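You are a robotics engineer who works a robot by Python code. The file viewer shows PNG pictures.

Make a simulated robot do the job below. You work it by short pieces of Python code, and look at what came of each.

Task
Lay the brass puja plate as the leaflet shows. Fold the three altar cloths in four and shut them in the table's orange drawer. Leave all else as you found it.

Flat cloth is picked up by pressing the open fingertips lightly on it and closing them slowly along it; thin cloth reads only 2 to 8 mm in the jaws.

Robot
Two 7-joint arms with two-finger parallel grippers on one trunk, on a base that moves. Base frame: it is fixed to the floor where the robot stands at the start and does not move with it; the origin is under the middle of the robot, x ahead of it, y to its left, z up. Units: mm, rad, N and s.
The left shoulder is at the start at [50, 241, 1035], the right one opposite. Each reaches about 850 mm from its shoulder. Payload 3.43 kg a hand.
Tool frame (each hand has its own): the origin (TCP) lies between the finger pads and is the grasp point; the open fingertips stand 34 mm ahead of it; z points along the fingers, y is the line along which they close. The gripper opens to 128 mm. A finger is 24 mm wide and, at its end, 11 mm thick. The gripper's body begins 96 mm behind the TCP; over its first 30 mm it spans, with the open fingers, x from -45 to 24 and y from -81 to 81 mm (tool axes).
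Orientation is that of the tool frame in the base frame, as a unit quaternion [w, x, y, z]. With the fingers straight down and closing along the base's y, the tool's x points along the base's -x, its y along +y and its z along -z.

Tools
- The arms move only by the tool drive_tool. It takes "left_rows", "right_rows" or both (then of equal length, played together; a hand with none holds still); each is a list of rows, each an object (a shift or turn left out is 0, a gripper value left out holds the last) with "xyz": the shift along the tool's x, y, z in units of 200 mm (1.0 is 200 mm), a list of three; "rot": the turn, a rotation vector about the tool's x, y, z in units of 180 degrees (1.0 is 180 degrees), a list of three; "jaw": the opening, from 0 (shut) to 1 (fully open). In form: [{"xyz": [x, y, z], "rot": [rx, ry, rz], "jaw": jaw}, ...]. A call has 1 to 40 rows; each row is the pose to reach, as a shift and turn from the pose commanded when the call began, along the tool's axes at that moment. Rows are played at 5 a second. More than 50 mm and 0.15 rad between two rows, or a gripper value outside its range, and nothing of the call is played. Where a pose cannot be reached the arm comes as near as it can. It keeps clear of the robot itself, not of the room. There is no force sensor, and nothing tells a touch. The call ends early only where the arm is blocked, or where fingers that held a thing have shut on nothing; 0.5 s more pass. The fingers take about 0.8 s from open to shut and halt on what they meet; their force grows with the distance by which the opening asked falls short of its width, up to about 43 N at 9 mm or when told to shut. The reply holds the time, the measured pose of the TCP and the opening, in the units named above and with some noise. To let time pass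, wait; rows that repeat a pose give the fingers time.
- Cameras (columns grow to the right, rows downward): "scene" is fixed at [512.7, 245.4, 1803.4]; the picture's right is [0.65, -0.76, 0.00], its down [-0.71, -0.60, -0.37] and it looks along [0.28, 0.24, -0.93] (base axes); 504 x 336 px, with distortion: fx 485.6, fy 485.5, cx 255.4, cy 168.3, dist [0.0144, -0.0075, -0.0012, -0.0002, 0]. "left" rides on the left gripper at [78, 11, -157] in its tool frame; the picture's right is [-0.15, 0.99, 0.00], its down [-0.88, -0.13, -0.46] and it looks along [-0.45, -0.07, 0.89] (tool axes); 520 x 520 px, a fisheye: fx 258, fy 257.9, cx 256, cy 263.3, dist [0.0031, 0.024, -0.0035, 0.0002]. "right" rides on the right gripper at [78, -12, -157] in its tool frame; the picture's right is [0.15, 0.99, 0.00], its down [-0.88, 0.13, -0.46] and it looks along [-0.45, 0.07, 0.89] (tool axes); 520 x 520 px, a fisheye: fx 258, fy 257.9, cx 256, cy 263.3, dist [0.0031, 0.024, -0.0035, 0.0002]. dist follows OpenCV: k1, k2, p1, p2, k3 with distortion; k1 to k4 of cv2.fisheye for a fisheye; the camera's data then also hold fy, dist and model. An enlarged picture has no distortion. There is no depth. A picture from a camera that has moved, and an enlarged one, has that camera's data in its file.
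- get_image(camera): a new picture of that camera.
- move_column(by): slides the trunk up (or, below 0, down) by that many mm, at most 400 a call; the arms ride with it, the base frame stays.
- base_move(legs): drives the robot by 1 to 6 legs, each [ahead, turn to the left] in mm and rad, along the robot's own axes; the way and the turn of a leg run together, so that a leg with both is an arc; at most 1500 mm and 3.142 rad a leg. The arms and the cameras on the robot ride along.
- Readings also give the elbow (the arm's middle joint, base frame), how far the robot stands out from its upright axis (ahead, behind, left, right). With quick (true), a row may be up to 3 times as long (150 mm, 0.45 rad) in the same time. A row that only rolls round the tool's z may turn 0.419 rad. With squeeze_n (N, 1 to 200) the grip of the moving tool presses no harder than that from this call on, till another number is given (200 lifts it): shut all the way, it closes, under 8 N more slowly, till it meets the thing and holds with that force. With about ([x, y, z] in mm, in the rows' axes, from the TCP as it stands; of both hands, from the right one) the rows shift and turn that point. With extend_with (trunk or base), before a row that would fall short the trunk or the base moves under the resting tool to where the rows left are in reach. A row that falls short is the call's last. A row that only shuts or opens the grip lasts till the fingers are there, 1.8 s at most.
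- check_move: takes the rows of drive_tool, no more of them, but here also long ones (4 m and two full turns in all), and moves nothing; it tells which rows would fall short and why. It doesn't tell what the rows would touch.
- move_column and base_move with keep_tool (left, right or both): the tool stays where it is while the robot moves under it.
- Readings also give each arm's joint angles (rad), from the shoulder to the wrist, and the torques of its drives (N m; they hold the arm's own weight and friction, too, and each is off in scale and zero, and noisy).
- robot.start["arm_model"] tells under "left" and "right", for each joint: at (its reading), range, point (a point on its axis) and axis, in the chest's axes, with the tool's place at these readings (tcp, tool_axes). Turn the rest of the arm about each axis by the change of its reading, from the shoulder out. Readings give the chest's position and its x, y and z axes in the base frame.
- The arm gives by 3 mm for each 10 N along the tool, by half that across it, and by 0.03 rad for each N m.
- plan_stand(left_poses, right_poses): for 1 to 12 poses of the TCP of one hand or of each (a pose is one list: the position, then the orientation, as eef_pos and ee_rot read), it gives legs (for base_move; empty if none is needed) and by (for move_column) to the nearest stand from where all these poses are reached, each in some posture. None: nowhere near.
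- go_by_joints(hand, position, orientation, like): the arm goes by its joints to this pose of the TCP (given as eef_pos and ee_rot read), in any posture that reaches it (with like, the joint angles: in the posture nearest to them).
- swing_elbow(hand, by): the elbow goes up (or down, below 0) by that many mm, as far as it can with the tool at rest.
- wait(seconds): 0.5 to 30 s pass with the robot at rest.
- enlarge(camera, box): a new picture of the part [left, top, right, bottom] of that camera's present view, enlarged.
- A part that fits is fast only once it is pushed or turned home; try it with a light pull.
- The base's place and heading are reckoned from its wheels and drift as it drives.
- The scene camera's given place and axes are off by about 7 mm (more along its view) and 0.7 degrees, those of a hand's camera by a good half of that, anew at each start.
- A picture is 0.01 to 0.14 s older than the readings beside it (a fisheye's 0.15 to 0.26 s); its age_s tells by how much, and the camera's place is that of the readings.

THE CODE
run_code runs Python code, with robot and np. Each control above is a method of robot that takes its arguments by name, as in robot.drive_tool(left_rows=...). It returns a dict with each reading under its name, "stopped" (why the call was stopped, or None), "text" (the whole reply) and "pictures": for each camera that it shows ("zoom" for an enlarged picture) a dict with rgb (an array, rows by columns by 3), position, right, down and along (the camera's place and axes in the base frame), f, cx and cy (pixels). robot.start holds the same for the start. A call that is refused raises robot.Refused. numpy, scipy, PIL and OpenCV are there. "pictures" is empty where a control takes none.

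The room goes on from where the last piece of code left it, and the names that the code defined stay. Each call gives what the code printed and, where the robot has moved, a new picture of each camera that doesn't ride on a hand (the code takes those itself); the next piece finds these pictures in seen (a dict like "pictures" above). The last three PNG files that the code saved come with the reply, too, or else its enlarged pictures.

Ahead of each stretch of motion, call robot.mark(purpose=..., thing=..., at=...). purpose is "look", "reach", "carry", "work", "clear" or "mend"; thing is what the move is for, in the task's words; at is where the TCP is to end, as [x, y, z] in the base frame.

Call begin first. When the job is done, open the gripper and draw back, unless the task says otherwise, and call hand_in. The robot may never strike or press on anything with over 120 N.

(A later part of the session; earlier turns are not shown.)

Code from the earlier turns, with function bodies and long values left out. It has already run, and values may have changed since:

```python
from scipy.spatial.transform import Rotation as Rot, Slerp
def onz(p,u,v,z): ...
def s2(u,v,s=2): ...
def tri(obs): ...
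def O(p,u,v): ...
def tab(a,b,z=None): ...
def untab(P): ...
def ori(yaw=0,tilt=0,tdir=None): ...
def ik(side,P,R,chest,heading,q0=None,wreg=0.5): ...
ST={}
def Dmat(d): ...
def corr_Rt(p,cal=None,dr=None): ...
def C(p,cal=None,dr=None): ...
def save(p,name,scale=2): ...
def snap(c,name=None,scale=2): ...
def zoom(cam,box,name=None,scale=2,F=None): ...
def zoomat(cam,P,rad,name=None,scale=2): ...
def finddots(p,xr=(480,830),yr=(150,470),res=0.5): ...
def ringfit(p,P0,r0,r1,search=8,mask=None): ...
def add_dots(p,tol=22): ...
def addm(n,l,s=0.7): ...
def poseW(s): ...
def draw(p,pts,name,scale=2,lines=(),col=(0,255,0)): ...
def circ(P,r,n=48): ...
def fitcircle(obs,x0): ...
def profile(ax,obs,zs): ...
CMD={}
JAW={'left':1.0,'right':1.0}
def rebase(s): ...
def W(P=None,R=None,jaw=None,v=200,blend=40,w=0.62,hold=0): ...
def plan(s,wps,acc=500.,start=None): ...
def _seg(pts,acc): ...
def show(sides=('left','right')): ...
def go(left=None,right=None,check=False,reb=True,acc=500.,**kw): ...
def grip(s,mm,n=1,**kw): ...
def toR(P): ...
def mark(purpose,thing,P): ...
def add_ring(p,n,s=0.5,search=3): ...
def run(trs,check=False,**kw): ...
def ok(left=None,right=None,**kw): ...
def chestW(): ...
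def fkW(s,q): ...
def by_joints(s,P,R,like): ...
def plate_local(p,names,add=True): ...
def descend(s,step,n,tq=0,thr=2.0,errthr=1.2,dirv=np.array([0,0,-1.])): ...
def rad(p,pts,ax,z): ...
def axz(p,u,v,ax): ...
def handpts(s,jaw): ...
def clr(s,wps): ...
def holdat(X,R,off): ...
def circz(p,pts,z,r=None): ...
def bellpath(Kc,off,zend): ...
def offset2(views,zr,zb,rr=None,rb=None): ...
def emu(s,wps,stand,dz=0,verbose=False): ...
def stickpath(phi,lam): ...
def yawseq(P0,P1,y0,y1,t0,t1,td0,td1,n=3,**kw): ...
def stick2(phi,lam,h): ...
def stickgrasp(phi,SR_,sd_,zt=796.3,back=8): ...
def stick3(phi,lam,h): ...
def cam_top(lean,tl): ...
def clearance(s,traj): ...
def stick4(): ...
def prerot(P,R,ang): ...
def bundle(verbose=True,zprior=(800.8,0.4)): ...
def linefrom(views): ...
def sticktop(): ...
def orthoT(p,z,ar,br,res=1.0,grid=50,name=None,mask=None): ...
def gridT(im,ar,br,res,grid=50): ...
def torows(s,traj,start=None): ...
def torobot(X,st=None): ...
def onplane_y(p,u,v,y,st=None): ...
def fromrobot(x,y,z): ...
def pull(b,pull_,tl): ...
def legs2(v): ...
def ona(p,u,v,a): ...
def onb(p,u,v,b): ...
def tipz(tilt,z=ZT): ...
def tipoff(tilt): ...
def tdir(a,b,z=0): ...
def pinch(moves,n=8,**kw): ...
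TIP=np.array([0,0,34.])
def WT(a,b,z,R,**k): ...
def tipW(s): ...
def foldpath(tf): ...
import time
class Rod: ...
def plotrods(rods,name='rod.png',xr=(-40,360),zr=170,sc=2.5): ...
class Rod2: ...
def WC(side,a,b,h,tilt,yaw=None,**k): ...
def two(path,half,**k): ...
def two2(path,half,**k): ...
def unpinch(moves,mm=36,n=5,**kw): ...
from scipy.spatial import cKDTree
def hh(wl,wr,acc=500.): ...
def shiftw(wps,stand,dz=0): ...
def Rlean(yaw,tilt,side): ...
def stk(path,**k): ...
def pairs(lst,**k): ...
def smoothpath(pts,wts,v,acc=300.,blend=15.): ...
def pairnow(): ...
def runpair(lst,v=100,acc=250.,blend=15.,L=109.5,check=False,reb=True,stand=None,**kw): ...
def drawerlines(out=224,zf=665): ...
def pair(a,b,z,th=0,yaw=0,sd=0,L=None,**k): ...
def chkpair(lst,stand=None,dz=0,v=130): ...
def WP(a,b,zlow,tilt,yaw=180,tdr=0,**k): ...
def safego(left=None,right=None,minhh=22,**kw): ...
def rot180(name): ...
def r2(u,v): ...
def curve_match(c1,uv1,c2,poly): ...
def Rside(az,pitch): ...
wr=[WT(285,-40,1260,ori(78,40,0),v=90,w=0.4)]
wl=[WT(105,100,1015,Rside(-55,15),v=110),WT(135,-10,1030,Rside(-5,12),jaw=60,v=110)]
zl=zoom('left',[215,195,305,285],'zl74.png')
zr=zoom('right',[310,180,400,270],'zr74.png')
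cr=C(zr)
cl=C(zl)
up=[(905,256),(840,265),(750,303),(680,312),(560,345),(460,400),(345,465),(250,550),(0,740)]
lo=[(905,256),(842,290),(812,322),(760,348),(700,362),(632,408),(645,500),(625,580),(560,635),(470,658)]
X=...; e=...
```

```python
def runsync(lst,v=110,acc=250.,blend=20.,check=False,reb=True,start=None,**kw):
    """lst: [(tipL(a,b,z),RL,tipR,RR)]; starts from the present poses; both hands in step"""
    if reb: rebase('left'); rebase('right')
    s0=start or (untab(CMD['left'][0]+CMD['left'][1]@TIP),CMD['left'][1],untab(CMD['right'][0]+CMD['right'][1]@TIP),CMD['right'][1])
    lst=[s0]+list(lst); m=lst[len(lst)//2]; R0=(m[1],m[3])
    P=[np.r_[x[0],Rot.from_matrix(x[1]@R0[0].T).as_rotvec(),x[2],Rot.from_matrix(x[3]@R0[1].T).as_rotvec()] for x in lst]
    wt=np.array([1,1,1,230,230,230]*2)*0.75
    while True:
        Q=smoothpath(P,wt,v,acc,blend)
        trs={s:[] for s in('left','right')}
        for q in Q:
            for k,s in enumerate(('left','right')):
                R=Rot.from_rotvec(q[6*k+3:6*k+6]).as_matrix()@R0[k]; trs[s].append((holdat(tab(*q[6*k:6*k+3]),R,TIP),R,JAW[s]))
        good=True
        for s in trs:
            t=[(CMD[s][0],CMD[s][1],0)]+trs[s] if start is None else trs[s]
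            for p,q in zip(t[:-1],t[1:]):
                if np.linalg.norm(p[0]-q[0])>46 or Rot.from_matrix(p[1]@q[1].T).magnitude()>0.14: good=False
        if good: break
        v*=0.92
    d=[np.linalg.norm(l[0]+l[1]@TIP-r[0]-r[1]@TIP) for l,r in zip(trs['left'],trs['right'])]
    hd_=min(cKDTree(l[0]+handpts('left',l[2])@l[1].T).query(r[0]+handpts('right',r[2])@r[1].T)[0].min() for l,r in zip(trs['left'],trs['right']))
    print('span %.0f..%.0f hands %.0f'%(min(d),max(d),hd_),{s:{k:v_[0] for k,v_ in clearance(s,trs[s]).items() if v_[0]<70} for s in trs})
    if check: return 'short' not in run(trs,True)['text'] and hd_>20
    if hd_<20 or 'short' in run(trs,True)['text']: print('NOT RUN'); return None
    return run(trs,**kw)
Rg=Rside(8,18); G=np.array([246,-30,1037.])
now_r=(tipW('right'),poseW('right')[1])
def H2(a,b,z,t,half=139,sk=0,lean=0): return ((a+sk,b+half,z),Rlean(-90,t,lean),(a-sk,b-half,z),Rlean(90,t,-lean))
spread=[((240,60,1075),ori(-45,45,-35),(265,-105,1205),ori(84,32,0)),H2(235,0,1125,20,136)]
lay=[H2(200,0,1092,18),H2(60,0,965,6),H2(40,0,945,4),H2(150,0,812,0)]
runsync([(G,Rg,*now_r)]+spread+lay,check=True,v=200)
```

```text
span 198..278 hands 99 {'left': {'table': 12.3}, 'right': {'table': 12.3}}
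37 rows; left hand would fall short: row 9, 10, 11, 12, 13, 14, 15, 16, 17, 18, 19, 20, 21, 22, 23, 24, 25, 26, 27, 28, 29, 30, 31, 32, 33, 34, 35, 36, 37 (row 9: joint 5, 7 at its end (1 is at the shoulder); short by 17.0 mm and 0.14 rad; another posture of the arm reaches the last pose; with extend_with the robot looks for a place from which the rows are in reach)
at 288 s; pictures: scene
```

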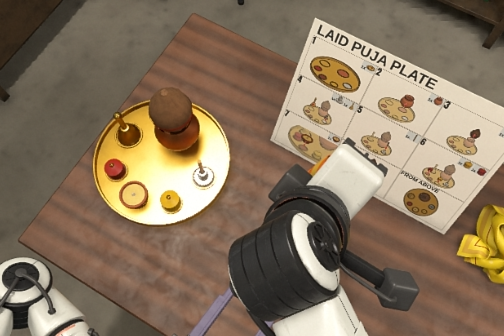

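```python
for p1_,p2_ in ((15,22),(10,15),(20,30)):
    spread=[((225,30,1035),Rside(-45,p1_),(270,-75,1240),ori(80,38,0)),((215,95,1050),Rside(-88,p2_),(255,-105,1200),ori(85,32,0)),((225,125,1095),Rlean(-90,12,35),(240,-130,1150),ori(88,24,0)),H2(235,0,1125,20,136)]
    runsync([(G,Rg,*now_r)]+spread+lay,check=True,v=200)
```

```text
span 224..278 hands 172 {'left': {'table': 12.3}, 'right': {'table': 12.3}}
49 rows; left hand would fall short: row 5, 6, 7, 8, 9, 10, 11, 12, 13, 14, 15, 16, 17, 18, 19, 20, 21, 22, 23, 24, 25 (row 5: the arm would meet the robot's body; short by 9.0 mm and 0.087 rad; another posture of the arm reaches the last pose; with extend_with the robot looks for a place from which the rows are in reach)
span 224..278 hands 174 {'left': {'table': 12.3}, 'right': {'table': 12.3}}
50 rows; left hand would fall short: row 5, 6, 7, 8, 9, 10, 11, 12, 13, 14, 15, 16, 17, 18, 19, 20, 21, 22, 23, 24, 25 (row 5: joint 5 at its end (1 is at the shoulder); short by 19.0 mm and 0.192 rad; another posture of the arm reaches the last pose; with extend_with the robot looks for a place from which the rows are in reach)
span 224..278 hands 170 {'left': {'table': 12.3}, 'right': {'table': 12.3}}
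48 rows; left hand would fall short: row 5, 6, 7, 8, 9, 10, 11, 12, 13, 14, 15, 16, 17, 18, 19, 20, 21, 22, 23, 24 (row 5: joint 5 at its end (1 is at the shoulder); short by 20.0 mm and 0.209 rad; another posture of the arm reaches the last pose; with extend_with the robot looks for a place from which the rows are in reach)
at 288 s; pictures: scene
```

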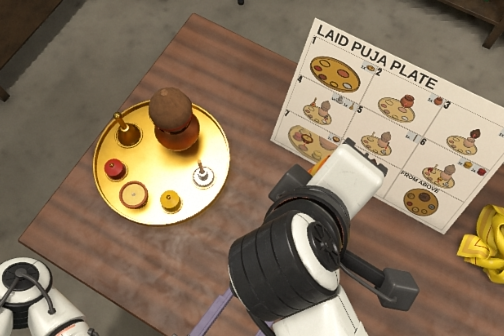

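```python
c,h=chestW(); qn=np.array(ST['left_joint angles'])
qg,e=ik('left',holdat(tab(*G),Rg,TIP),Rg,c,h,qn); print(qg.round(2),e)
F=H2(235,0,1125,20,136)
qf,e=ik('left',holdat(tab(*F[0]),F[1],TIP),F[1],c,h,np.array([1.7,0.7,-1.5,1.6,1.3,-1.5,-0.5])); print(qf.round(2),e)
for f in np.linspace(0,1,9):
    P,R,pts=fkW('left',qg+(qf-qg)*f); z=untab(tab(0,0,0)+R[:,2]); x=untab(tab(0,0,0)+R[:,0])
    print(round(f,2),untab(P+R@TIP).round(),'az %.0f pitch %.0f'%(np.degrees(np.arctan2(z[1],z[0])),-np.degrees(np.arcsin(z[2]))),x.round(2),(qg+(qf-qg)*f).round(2))
```

```text
[ 0.98 -0.04 -1.3   1.63  2.83  1.71 -1.82] 0.0014139262385727315
[ 1.82  0.43 -1.43  1.39  1.47 -1.65 -0.63] 0.001101882221733526
0.0 [ 246.  -30. 1037.] az 8 pitch 18 [-0.31 -0.04 -0.95] [ 0.98 -0.04 -1.3   1.63  2.83  1.71 -1.82]
0.12 [ 288.  -90. 1149.] az -9 pitch -3 [ 0.03 -0.13 -0.99] [ 1.09  0.02 -1.32  1.6   2.66  1.29 -1.67]
0.25 [ 274. -153. 1242.] az -29 pitch -19 [ 0.26 -0.18 -0.95] [ 1.19  0.08 -1.33  1.57  2.49  0.87 -1.52]
0.38 [ 228. -206. 1282.] az -53 pitch -22 [ 0.4  -0.15 -0.91] [ 1.3   0.14 -1.35  1.54  2.32  0.45 -1.37]
0.5 [ 184. -234. 1262.] az -72 pitch -10 [ 0.47 -0.01 -0.88] [ 1.4   0.19 -1.36  1.51  2.15  0.03 -1.22]
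0.62 [ 169. -216. 1201.] az -79 pitch 10 [ 0.52  0.25 -0.82] [ 1.51  0.25 -1.38  1.48  1.98 -0.39 -1.07]
0.75 [ 187. -142. 1137.] az -76 pitch 34 [ 0.49  0.58 -0.65] [ 1.61  0.31 -1.4   1.45  1.81 -0.81 -0.93]
0.88 [ 221.  -18. 1106.] az -57 pitch 57 [ 0.33  0.88 -0.36] [ 1.72  0.37 -1.41  1.42  1.64 -1.23 -0.78]
1.0 [ 235.  136. 1125.] az -0 pitch 70 [-0.  1. -0.] [ 1.82  0.43 -1.43  1.39  1.47 -1.65 -0.63]
at 288 s; pictures: none, as the robot has not moved
```

```python
for p1_,p2_ in ((0,8),(-10,0),(-18,-5),(-10,15)):
    spread=[((225,10,1070),Rside(-35,p1_),(280,-90,1260),ori(80,38,0)),((210,70,1080),Rside(-80,p2_),(260,-115,1215),ori(85,32,0)),((220,110,1100),Rlean(-90,10,45),(240,-135,1150),ori(88,24,0)),H2(235,0,1125,20,136)]
    print(p1_,p2_); runsync([(G,Rg,*now_r)]+spread+lay,check=True,v=200)
```

```text
0 8
span 218..278 hands 174 {'left': {'table': 12.3}, 'right': {'table': 12.3}}
50 rows; every row is in reach
-10 0
span 218..278 hands 174 {'left': {'table': 12.3}, 'right': {'table': 12.3}}
52 rows; every row is in reach
-18 -5
span 218..278 hands 174 {'left': {'table': 12.3}, 'right': {'table': 12.3}}
53 rows; every row is in reach
-10 15
span 218..278 hands 174 {'left': {'table': 12.3}, 'right': {'table': 12.3}}
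51 rows; every row is in reach
at 288 s; pictures: scene
```

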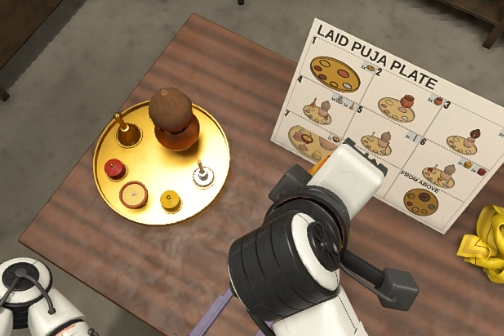

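```python
Rg=Rside(8,15)
wl=[WT(195,-36,1047,Rg,jaw=52,v=90,blend=20),WT(246,-30,1036,Rg,v=55)]
mark('reach','orange altar cloth',wl[-1]['P'])
safego(left=wl)
zl=zoom('left',[200,185,320,305],'zl75.png'); rot180('zl75.png'); zr=zoom('right',[310,180,420,290],'zr75.png')
```

```text
9 rows; every row is in reach
t 290.1 9 rows
left tab [ 213.   -35.3 1044.7] err [0.3 0.8 0.1] rot err 0.0025 open 52.3 q [0.75, -0.11, -1.12, 1.62, 2.54, 1.58, -2.0] elb [-86. 200. 999.]
at 290 s; pictures: scene, zl75.png, zr75.png
```

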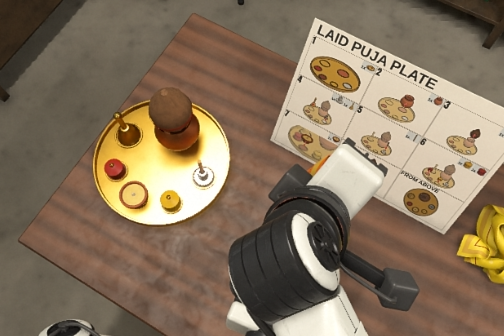

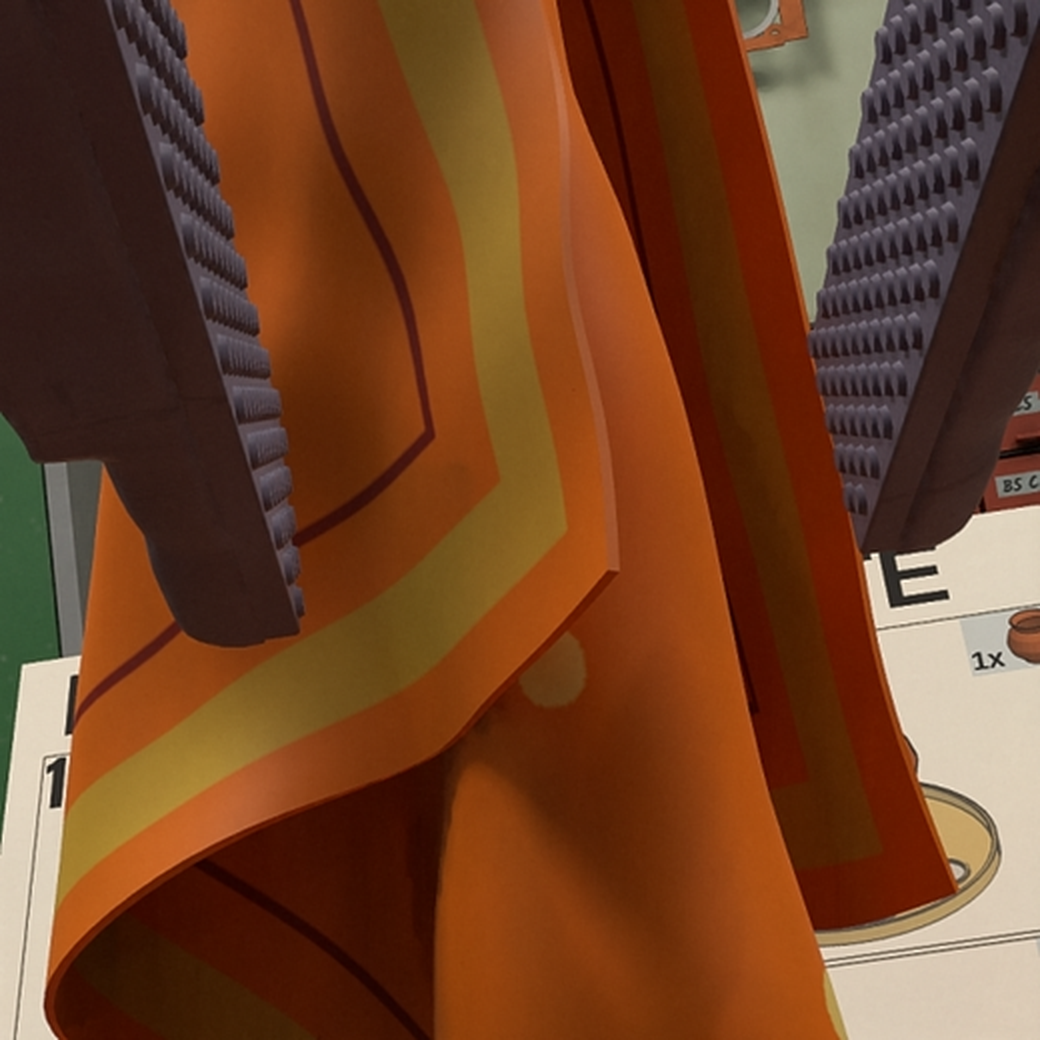

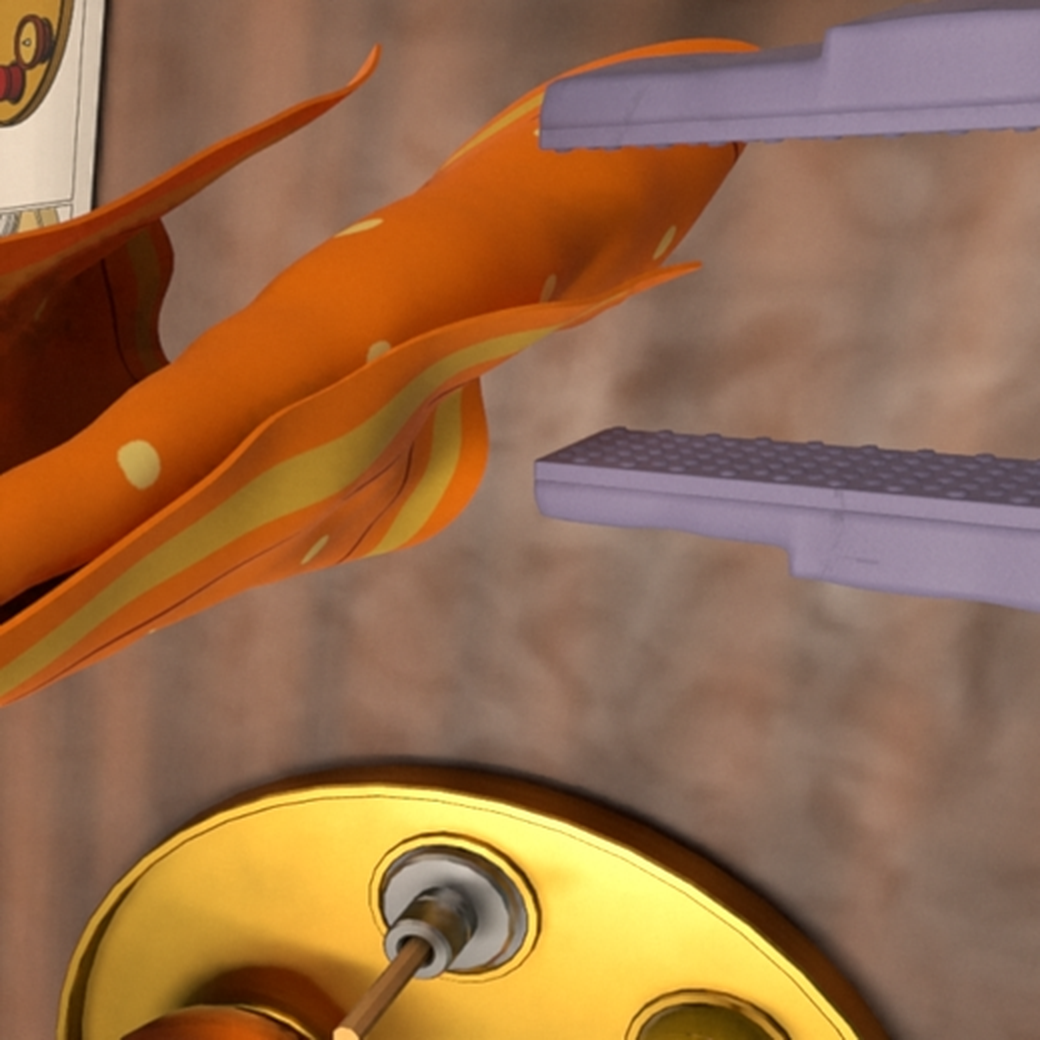

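```python
P,R=CMD['left']; P2=P+R[:,2]*2
mark('work','orange altar cloth',P2)
run({'left':[(P2,R,24/128.),(P2,R,0.)]})
zl=zoom('left',[200,185,320,305],'zl76.png'); rot180('zl76.png'); zr=zoom('right',[310,180,420,290],'zr76.png')
```

```text
t 291.1 2 rows
left tab [ 215.4  -35.  1044.6] err [-0.1  0.7 -0.3] rot err 0.0043 open 1.9 q [0.75, -0.11, -1.12, 1.62, 2.54, 1.57, -2.0] elb [ -85.  200. 1000.]
at 293 s; pictures: scene, zl76.png, zr76.png
```

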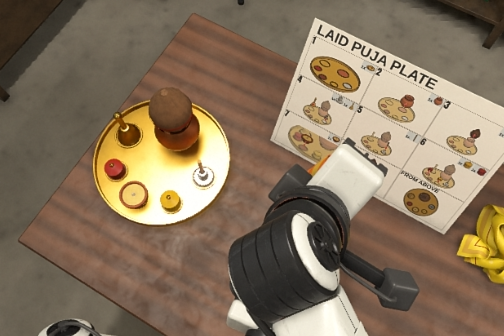

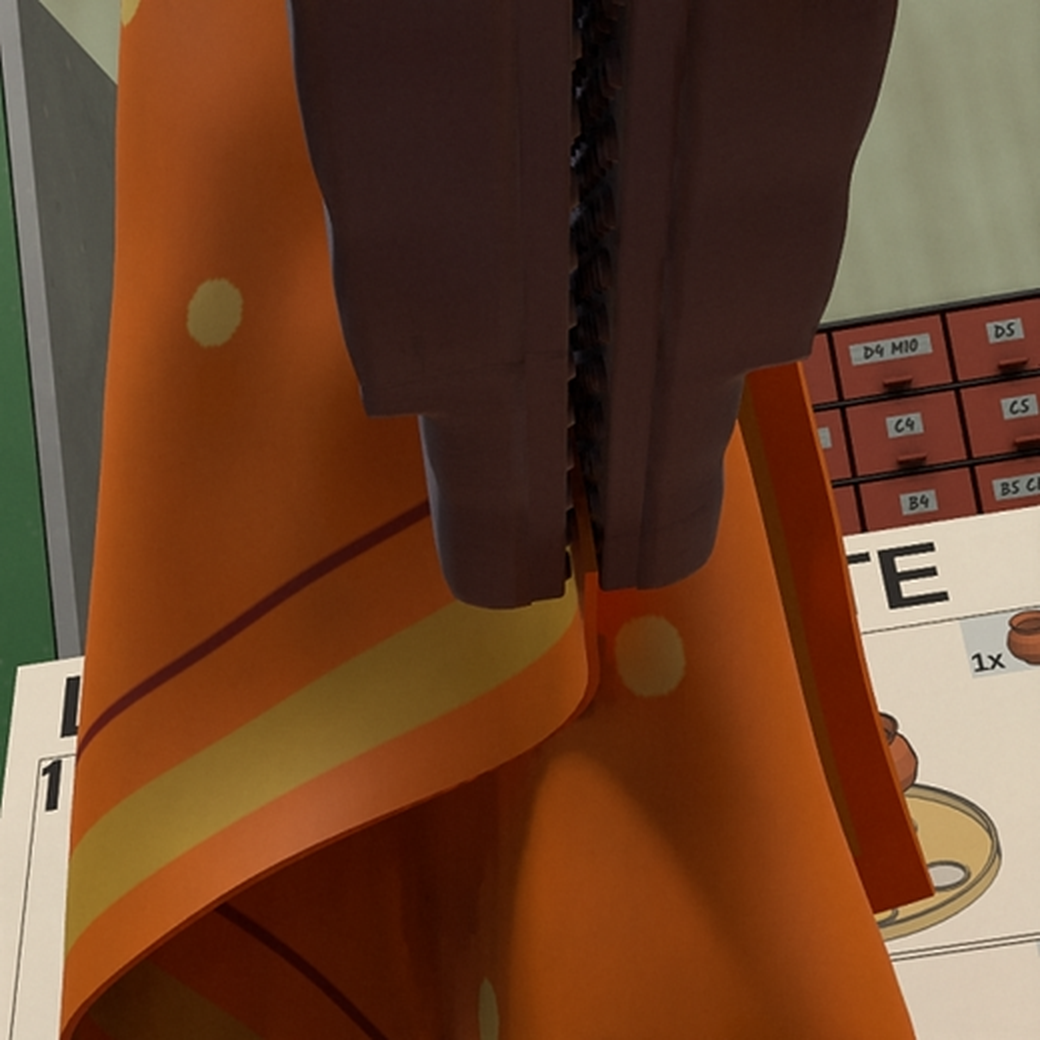

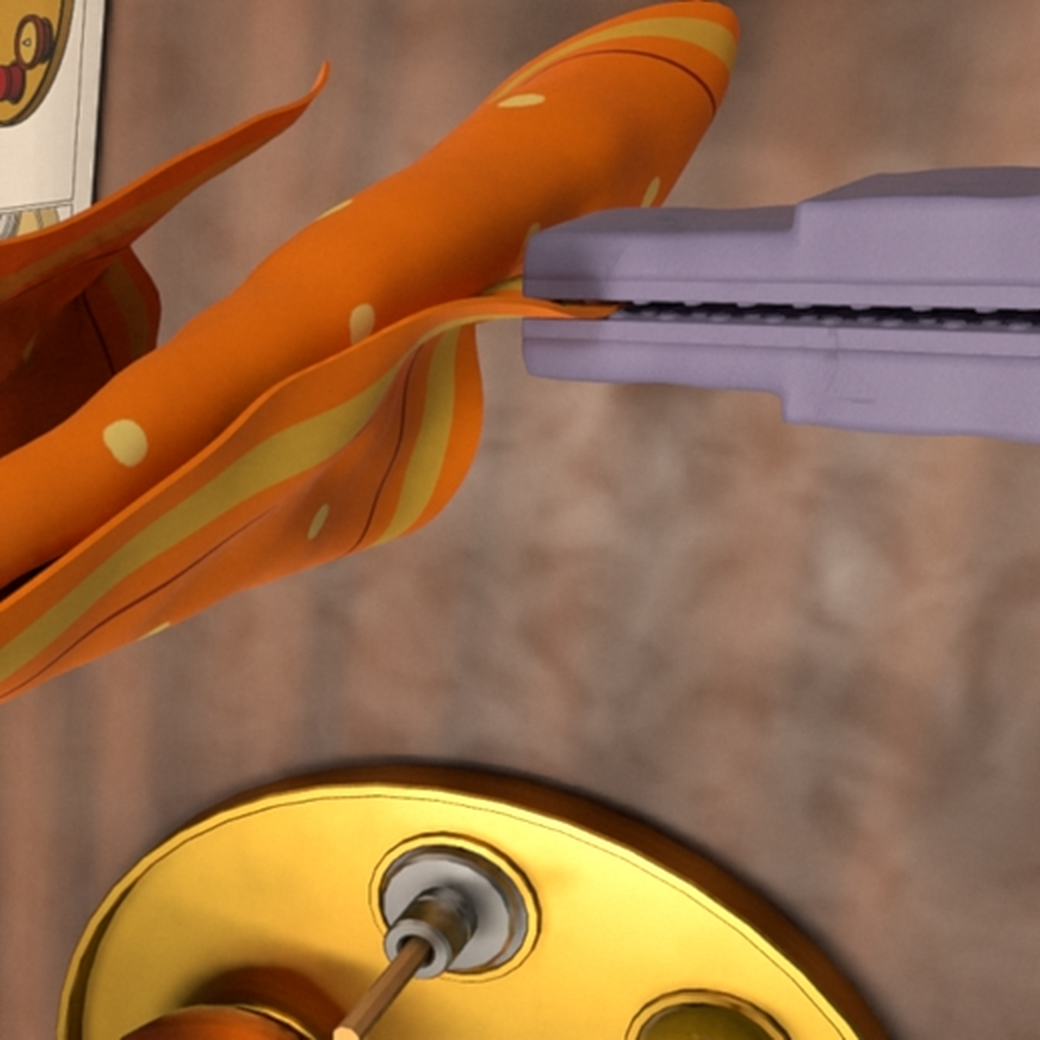

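```python
spread=[((225,10,1105),Rside(-35,-6),(275,-95,1275),ori(80,38,0)),((210,65,1125),Rside(-80,3),(255,-115,1240),ori(85,32,0)),((220,105,1135),Rlean(-90,10,45),(240,-122,1175),ori(88,26,0)),H2(235,0,1140,22,124)]
if runsync(spread+lay,check=True,v=200):
    mark('work','orange altar cloth',tab(235,124,1170))
    runsync(spread,v=130); time.sleep(2)
    pL=snap('left','L77.png'); pR=snap('right','R77.png')
```

```text
span 205..278 hands 153 {'left': {'table': 12.3}, 'right': {'table': 12.3}}
48 rows; every row is in reach
span 205..248 hands 148 {'left': {}, 'right': {}}
28 rows; every row is in reach
t 298.8 28 rows
left tab [ 222.   124.4 1171.8] err [ 0.3 -0.4 -0.3] rot err 0.0058 open 1.9 q [1.96, 0.41, -1.6, 1.39, 1.59, -1.55, -0.6] elb [ -31.  358. 1327.]
right tab [ 222.2 -124.  1171.2] err [ 0.  -0.   0.3] rot err 0.0071 open 2.9 q [2.01, 0.5, -1.66, 1.46, -1.52, 1.51, 2.53] elb [ -43. -362. 1334.]
at 301 s; pictures: scene, L77.png, R77.png
```

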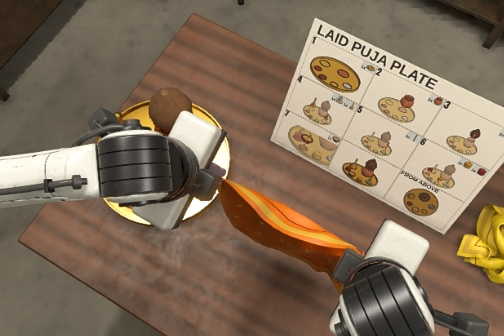

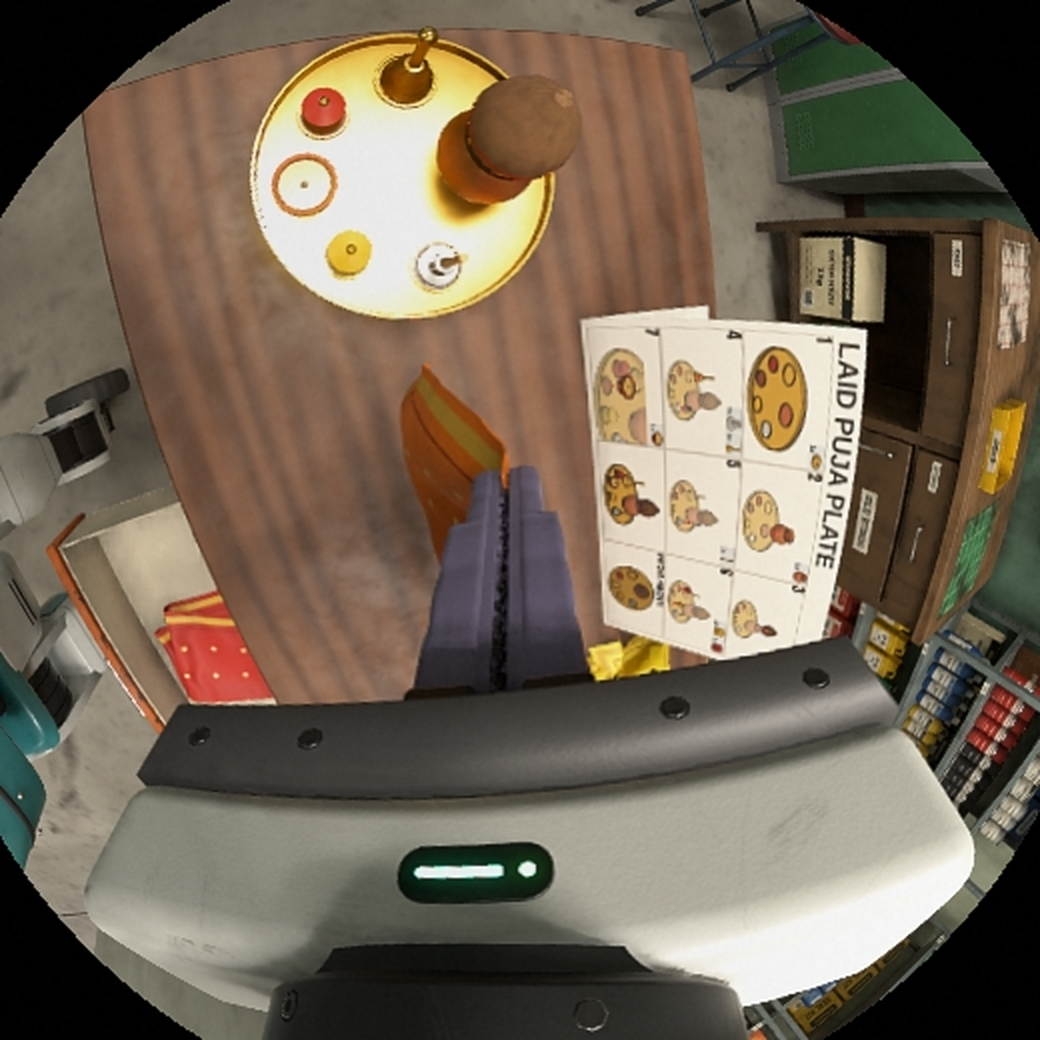

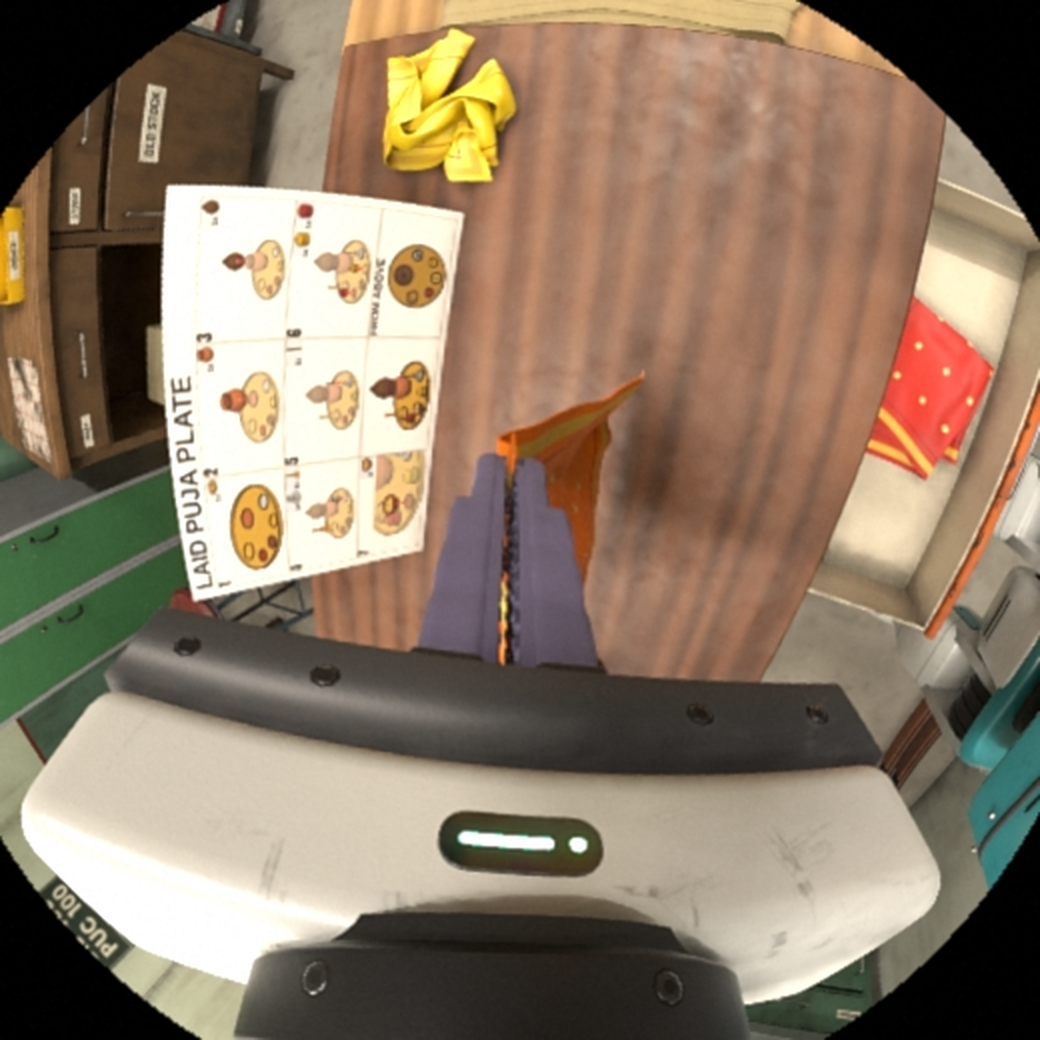

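```python
time.sleep(2)
zs=zoom('scene',[200,160,380,300],'zs78.png'); zl=zoom('left',[180,165,290,290],'zl78.png'); zr=zoom('right',[235,170,345,300],'zr78.png')
```

```text
at 301 s; pictures: zs78.png, zl78.png, zr78.png
```

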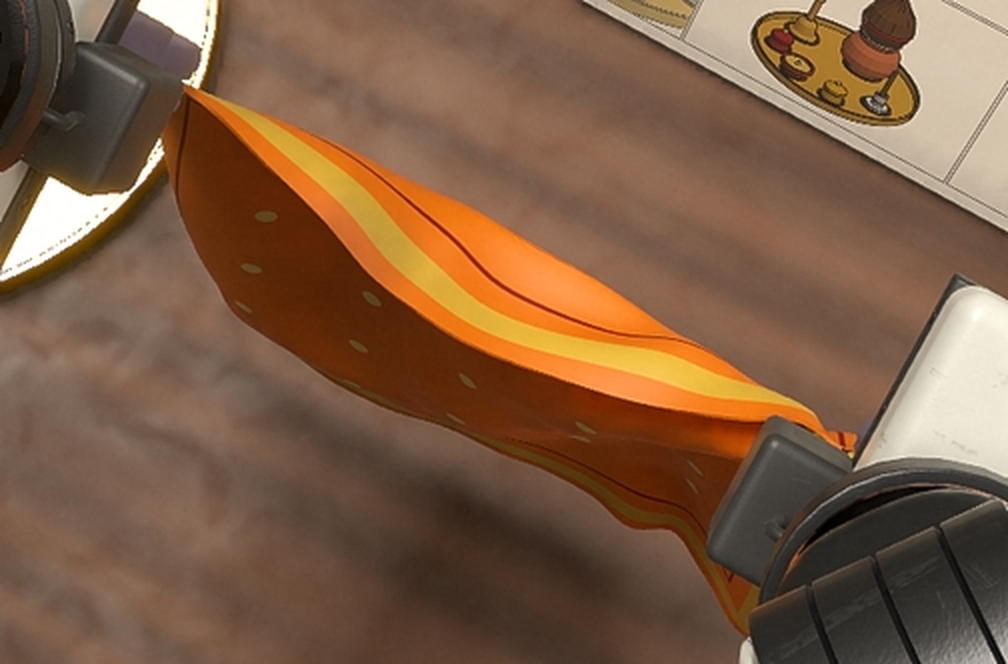

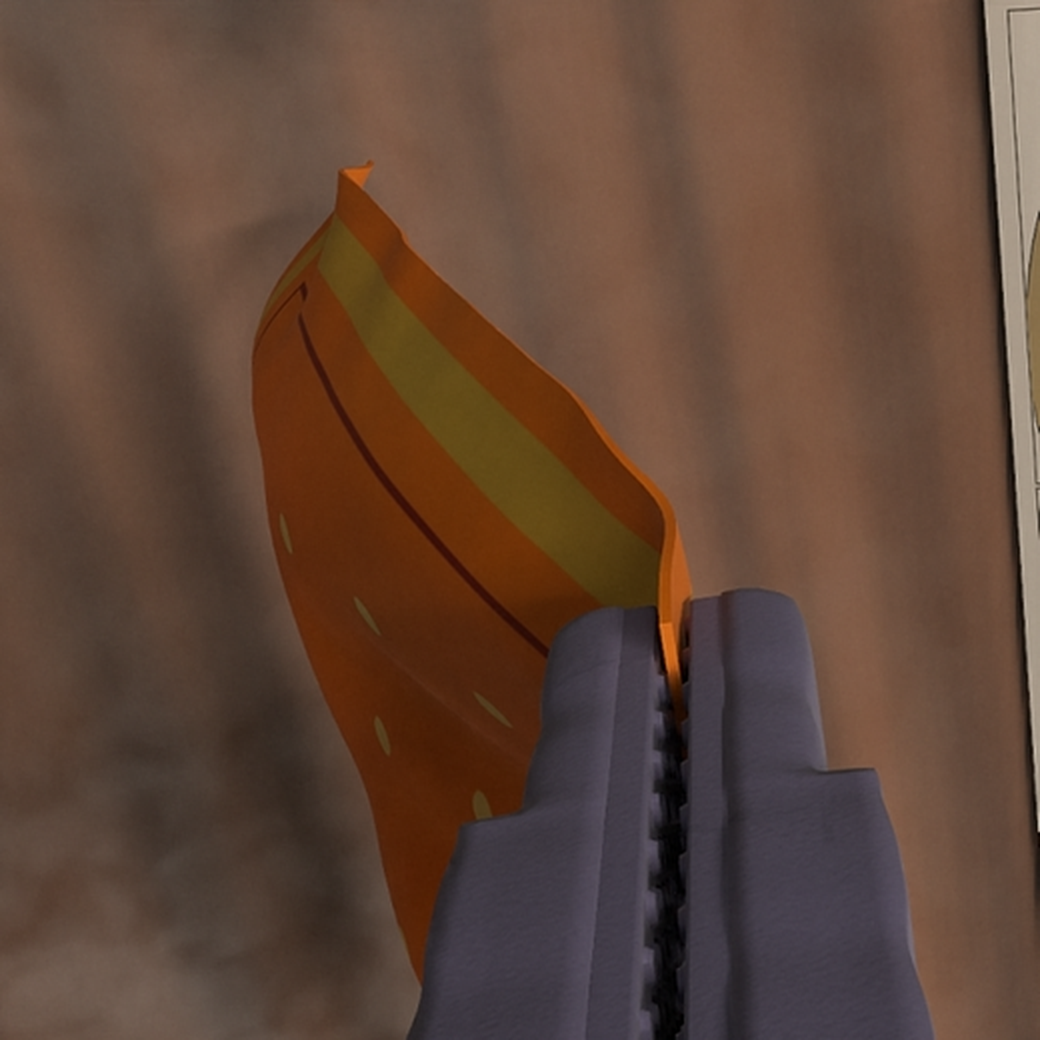

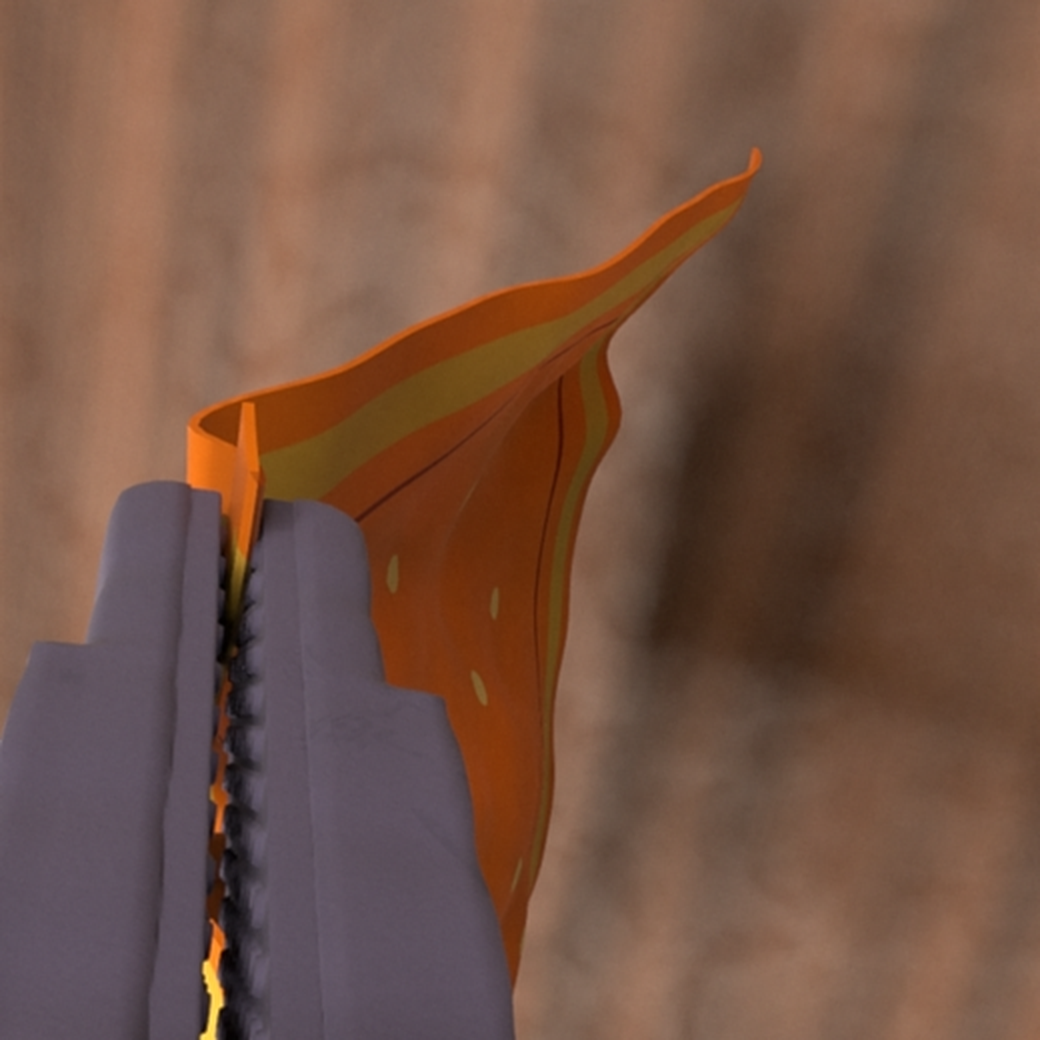

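```python
cs=C(zs)
for row,z in (([(266,216),(371,298),(467,380),(585,428),(692,466)],1085),([(251,268),(358,346),(456,420)],1037),([(243,307),(349,383)],989)):
    P=np.array([untab(onz(cs,*s2(*uv),z)) for uv in row]); print(P.round().tolist(),np.linalg.norm(np.diff(P,axis=0),axis=1).round(1))
print('BL',[untab(onz(C(zl),*s2(372,161),z)).round() for z in (830,850,870)])
print('BR',[untab(onz(C(zr),*s2(756,148),z)).round() for z in (830,850,870)])
X,e=tri([O(C(zr),756,148),O(cs,755,645)]); print(untab(X).round(),e)
X,e=tri([O(C(zr),621,415),O(cs,630,527)]); print(untab(X).round(),e)
```

```text
[[225.0, 82.0, 1085.0], [218.0, 39.0, 1085.0], [210.0, -1.0, 1085.0], [216.0, -40.0, 1085.0], [222.0, -75.0, 1085.0]] [43.7 40.4 39.9 35.1]
[[218.0, 86.0, 1037.0], [213.0, 40.0, 1037.0], [207.0, -1.0, 1037.0]] [45.8 41.5]
[[214.0, 89.0, 989.0], [209.0, 42.0, 989.0]] [47.6]
BL [array([277., 140., 830.]), array([273., 143., 850.]), array([269., 146., 870.])]
BR [array([ 228., -140.,  830.]), array([ 226., -143.,  850.]), array([ 224., -145.,  870.])]
[ 229. -140.  834.] [1.0, 1.0]
[243. -73. 846.] [0.9, 0.9]
at 301 s; pictures: none, as the robot has not moved
```

```python
mark('work','orange altar cloth',tab(240,141,1150))
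runsync([H2(240,0,1122,20,141)],v=50); time.sleep(2)
zs=zoom('scene',[190,160,380,300],'zs79.png'); zl=zoom('left',[180,165,290,290],'zl79.png'); zr=zoom('right',[235,170,345,300],'zr79.png')
```

```text
span 254..282 hands 155 {'left': {}, 'right': {}}
4 rows; every row is in reach
t 302.0 4 rows
left tab [ 228.   138.6 1153.6] err [-0.   2.5  0.3] rot err 0.0026 open 1.9 q [1.93, 0.44, -1.6, 1.38, 1.59, -1.54, -0.64] elb [ -29.  364. 1317.]
right tab [ 228.4 -139.3 1153.8] err [ 0.3 -1.7  0.1] rot err 0.0018 open 2.6 q [1.98, 0.52, -1.68, 1.42, -1.51, 1.5, 2.48] elb [ -40. -367. 1325.]
at 303 s; pictures: scene, zs79.png, zl79.png, zr79.png
```

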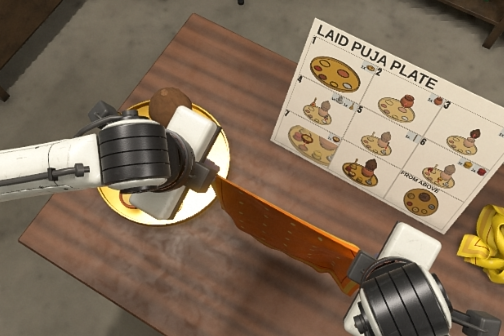

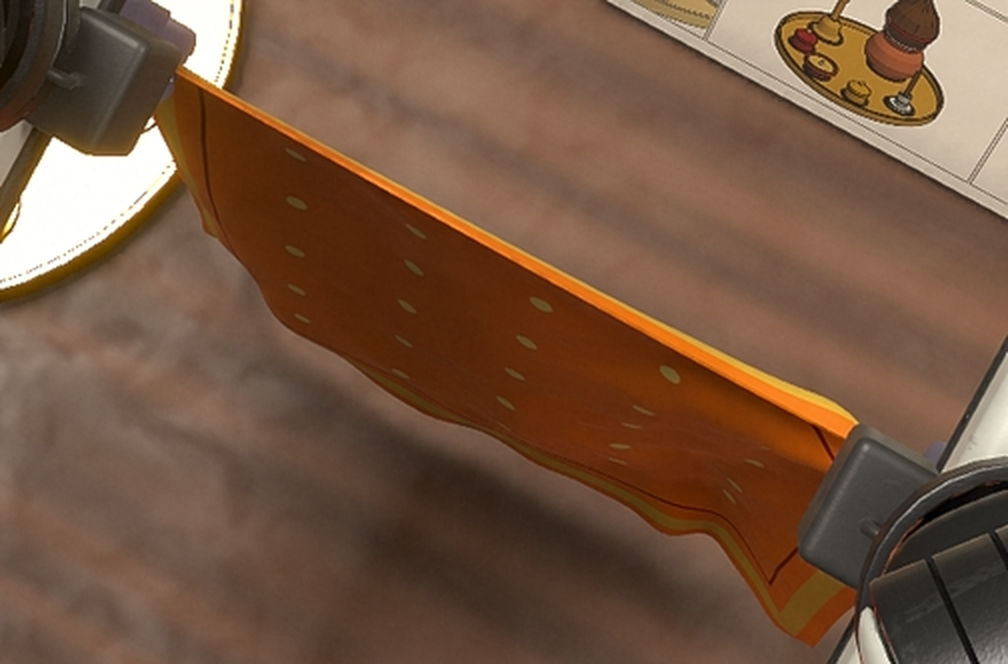

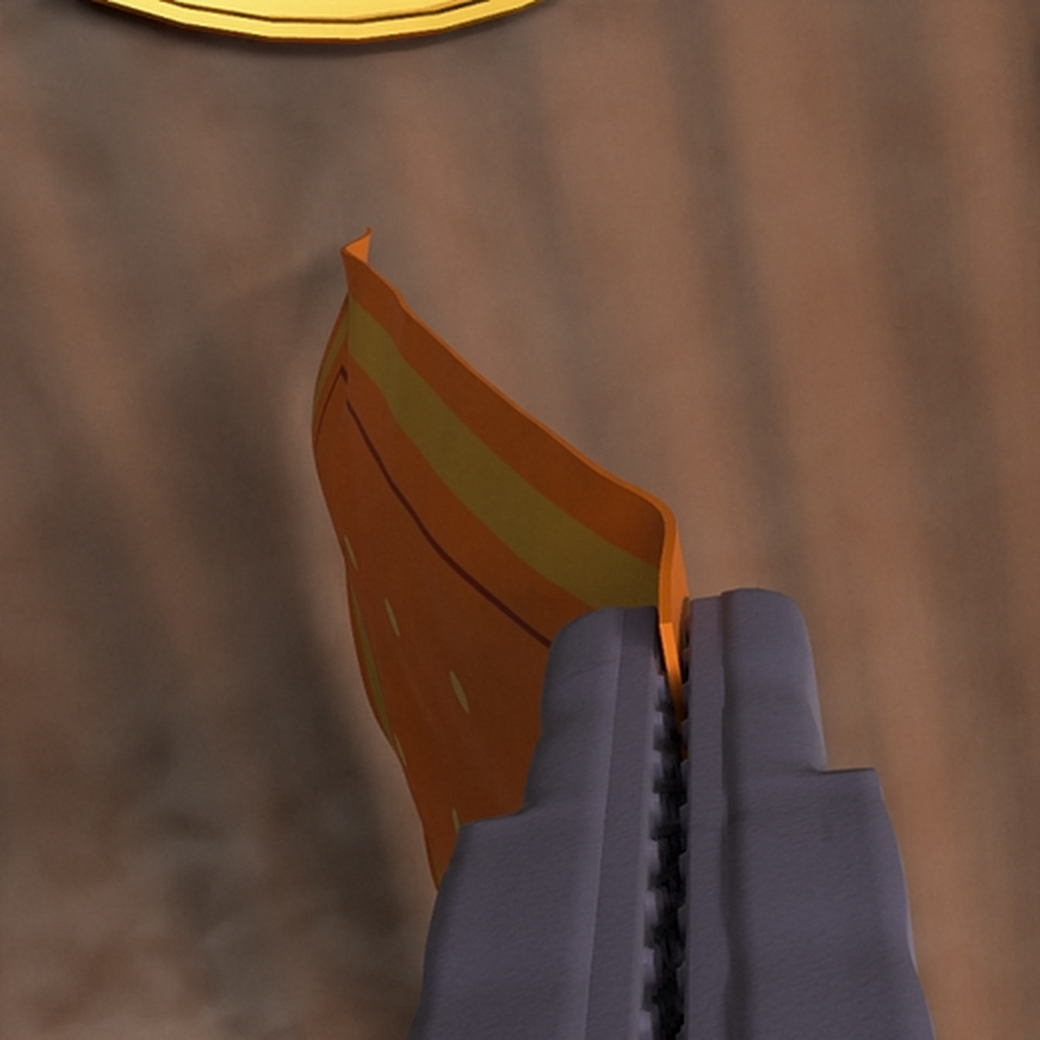

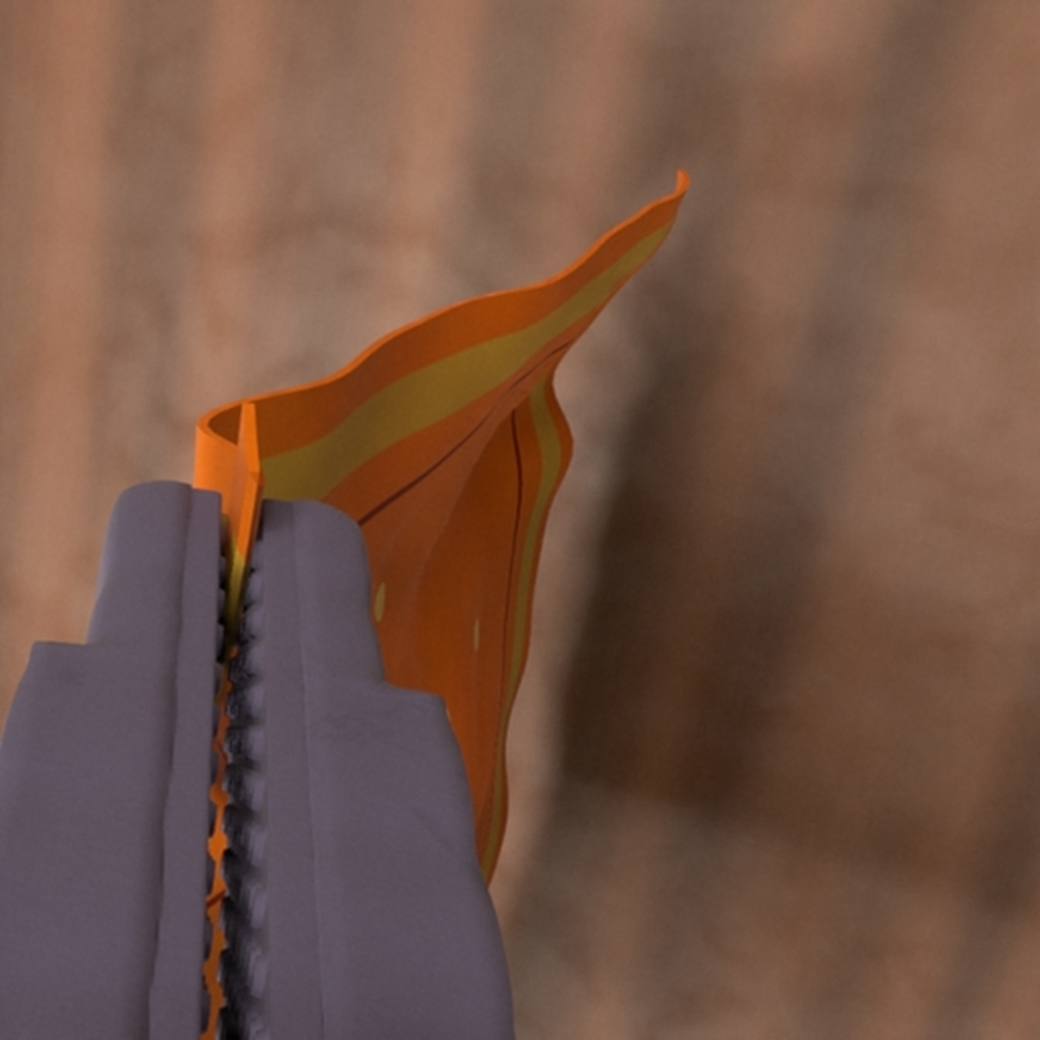

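```python
pl=snap('left','l.png'); pr=snap('right','r.png'); ps=snap('scene','s.png')
print(tipW('left'),tipW('right'))
```

```text
[ 239.5810634   138.59873763 1121.63971686] [ 239.98126689 -139.29863699 1121.83666514]
at 303 s; pictures: l.png, r.png, s.png
```

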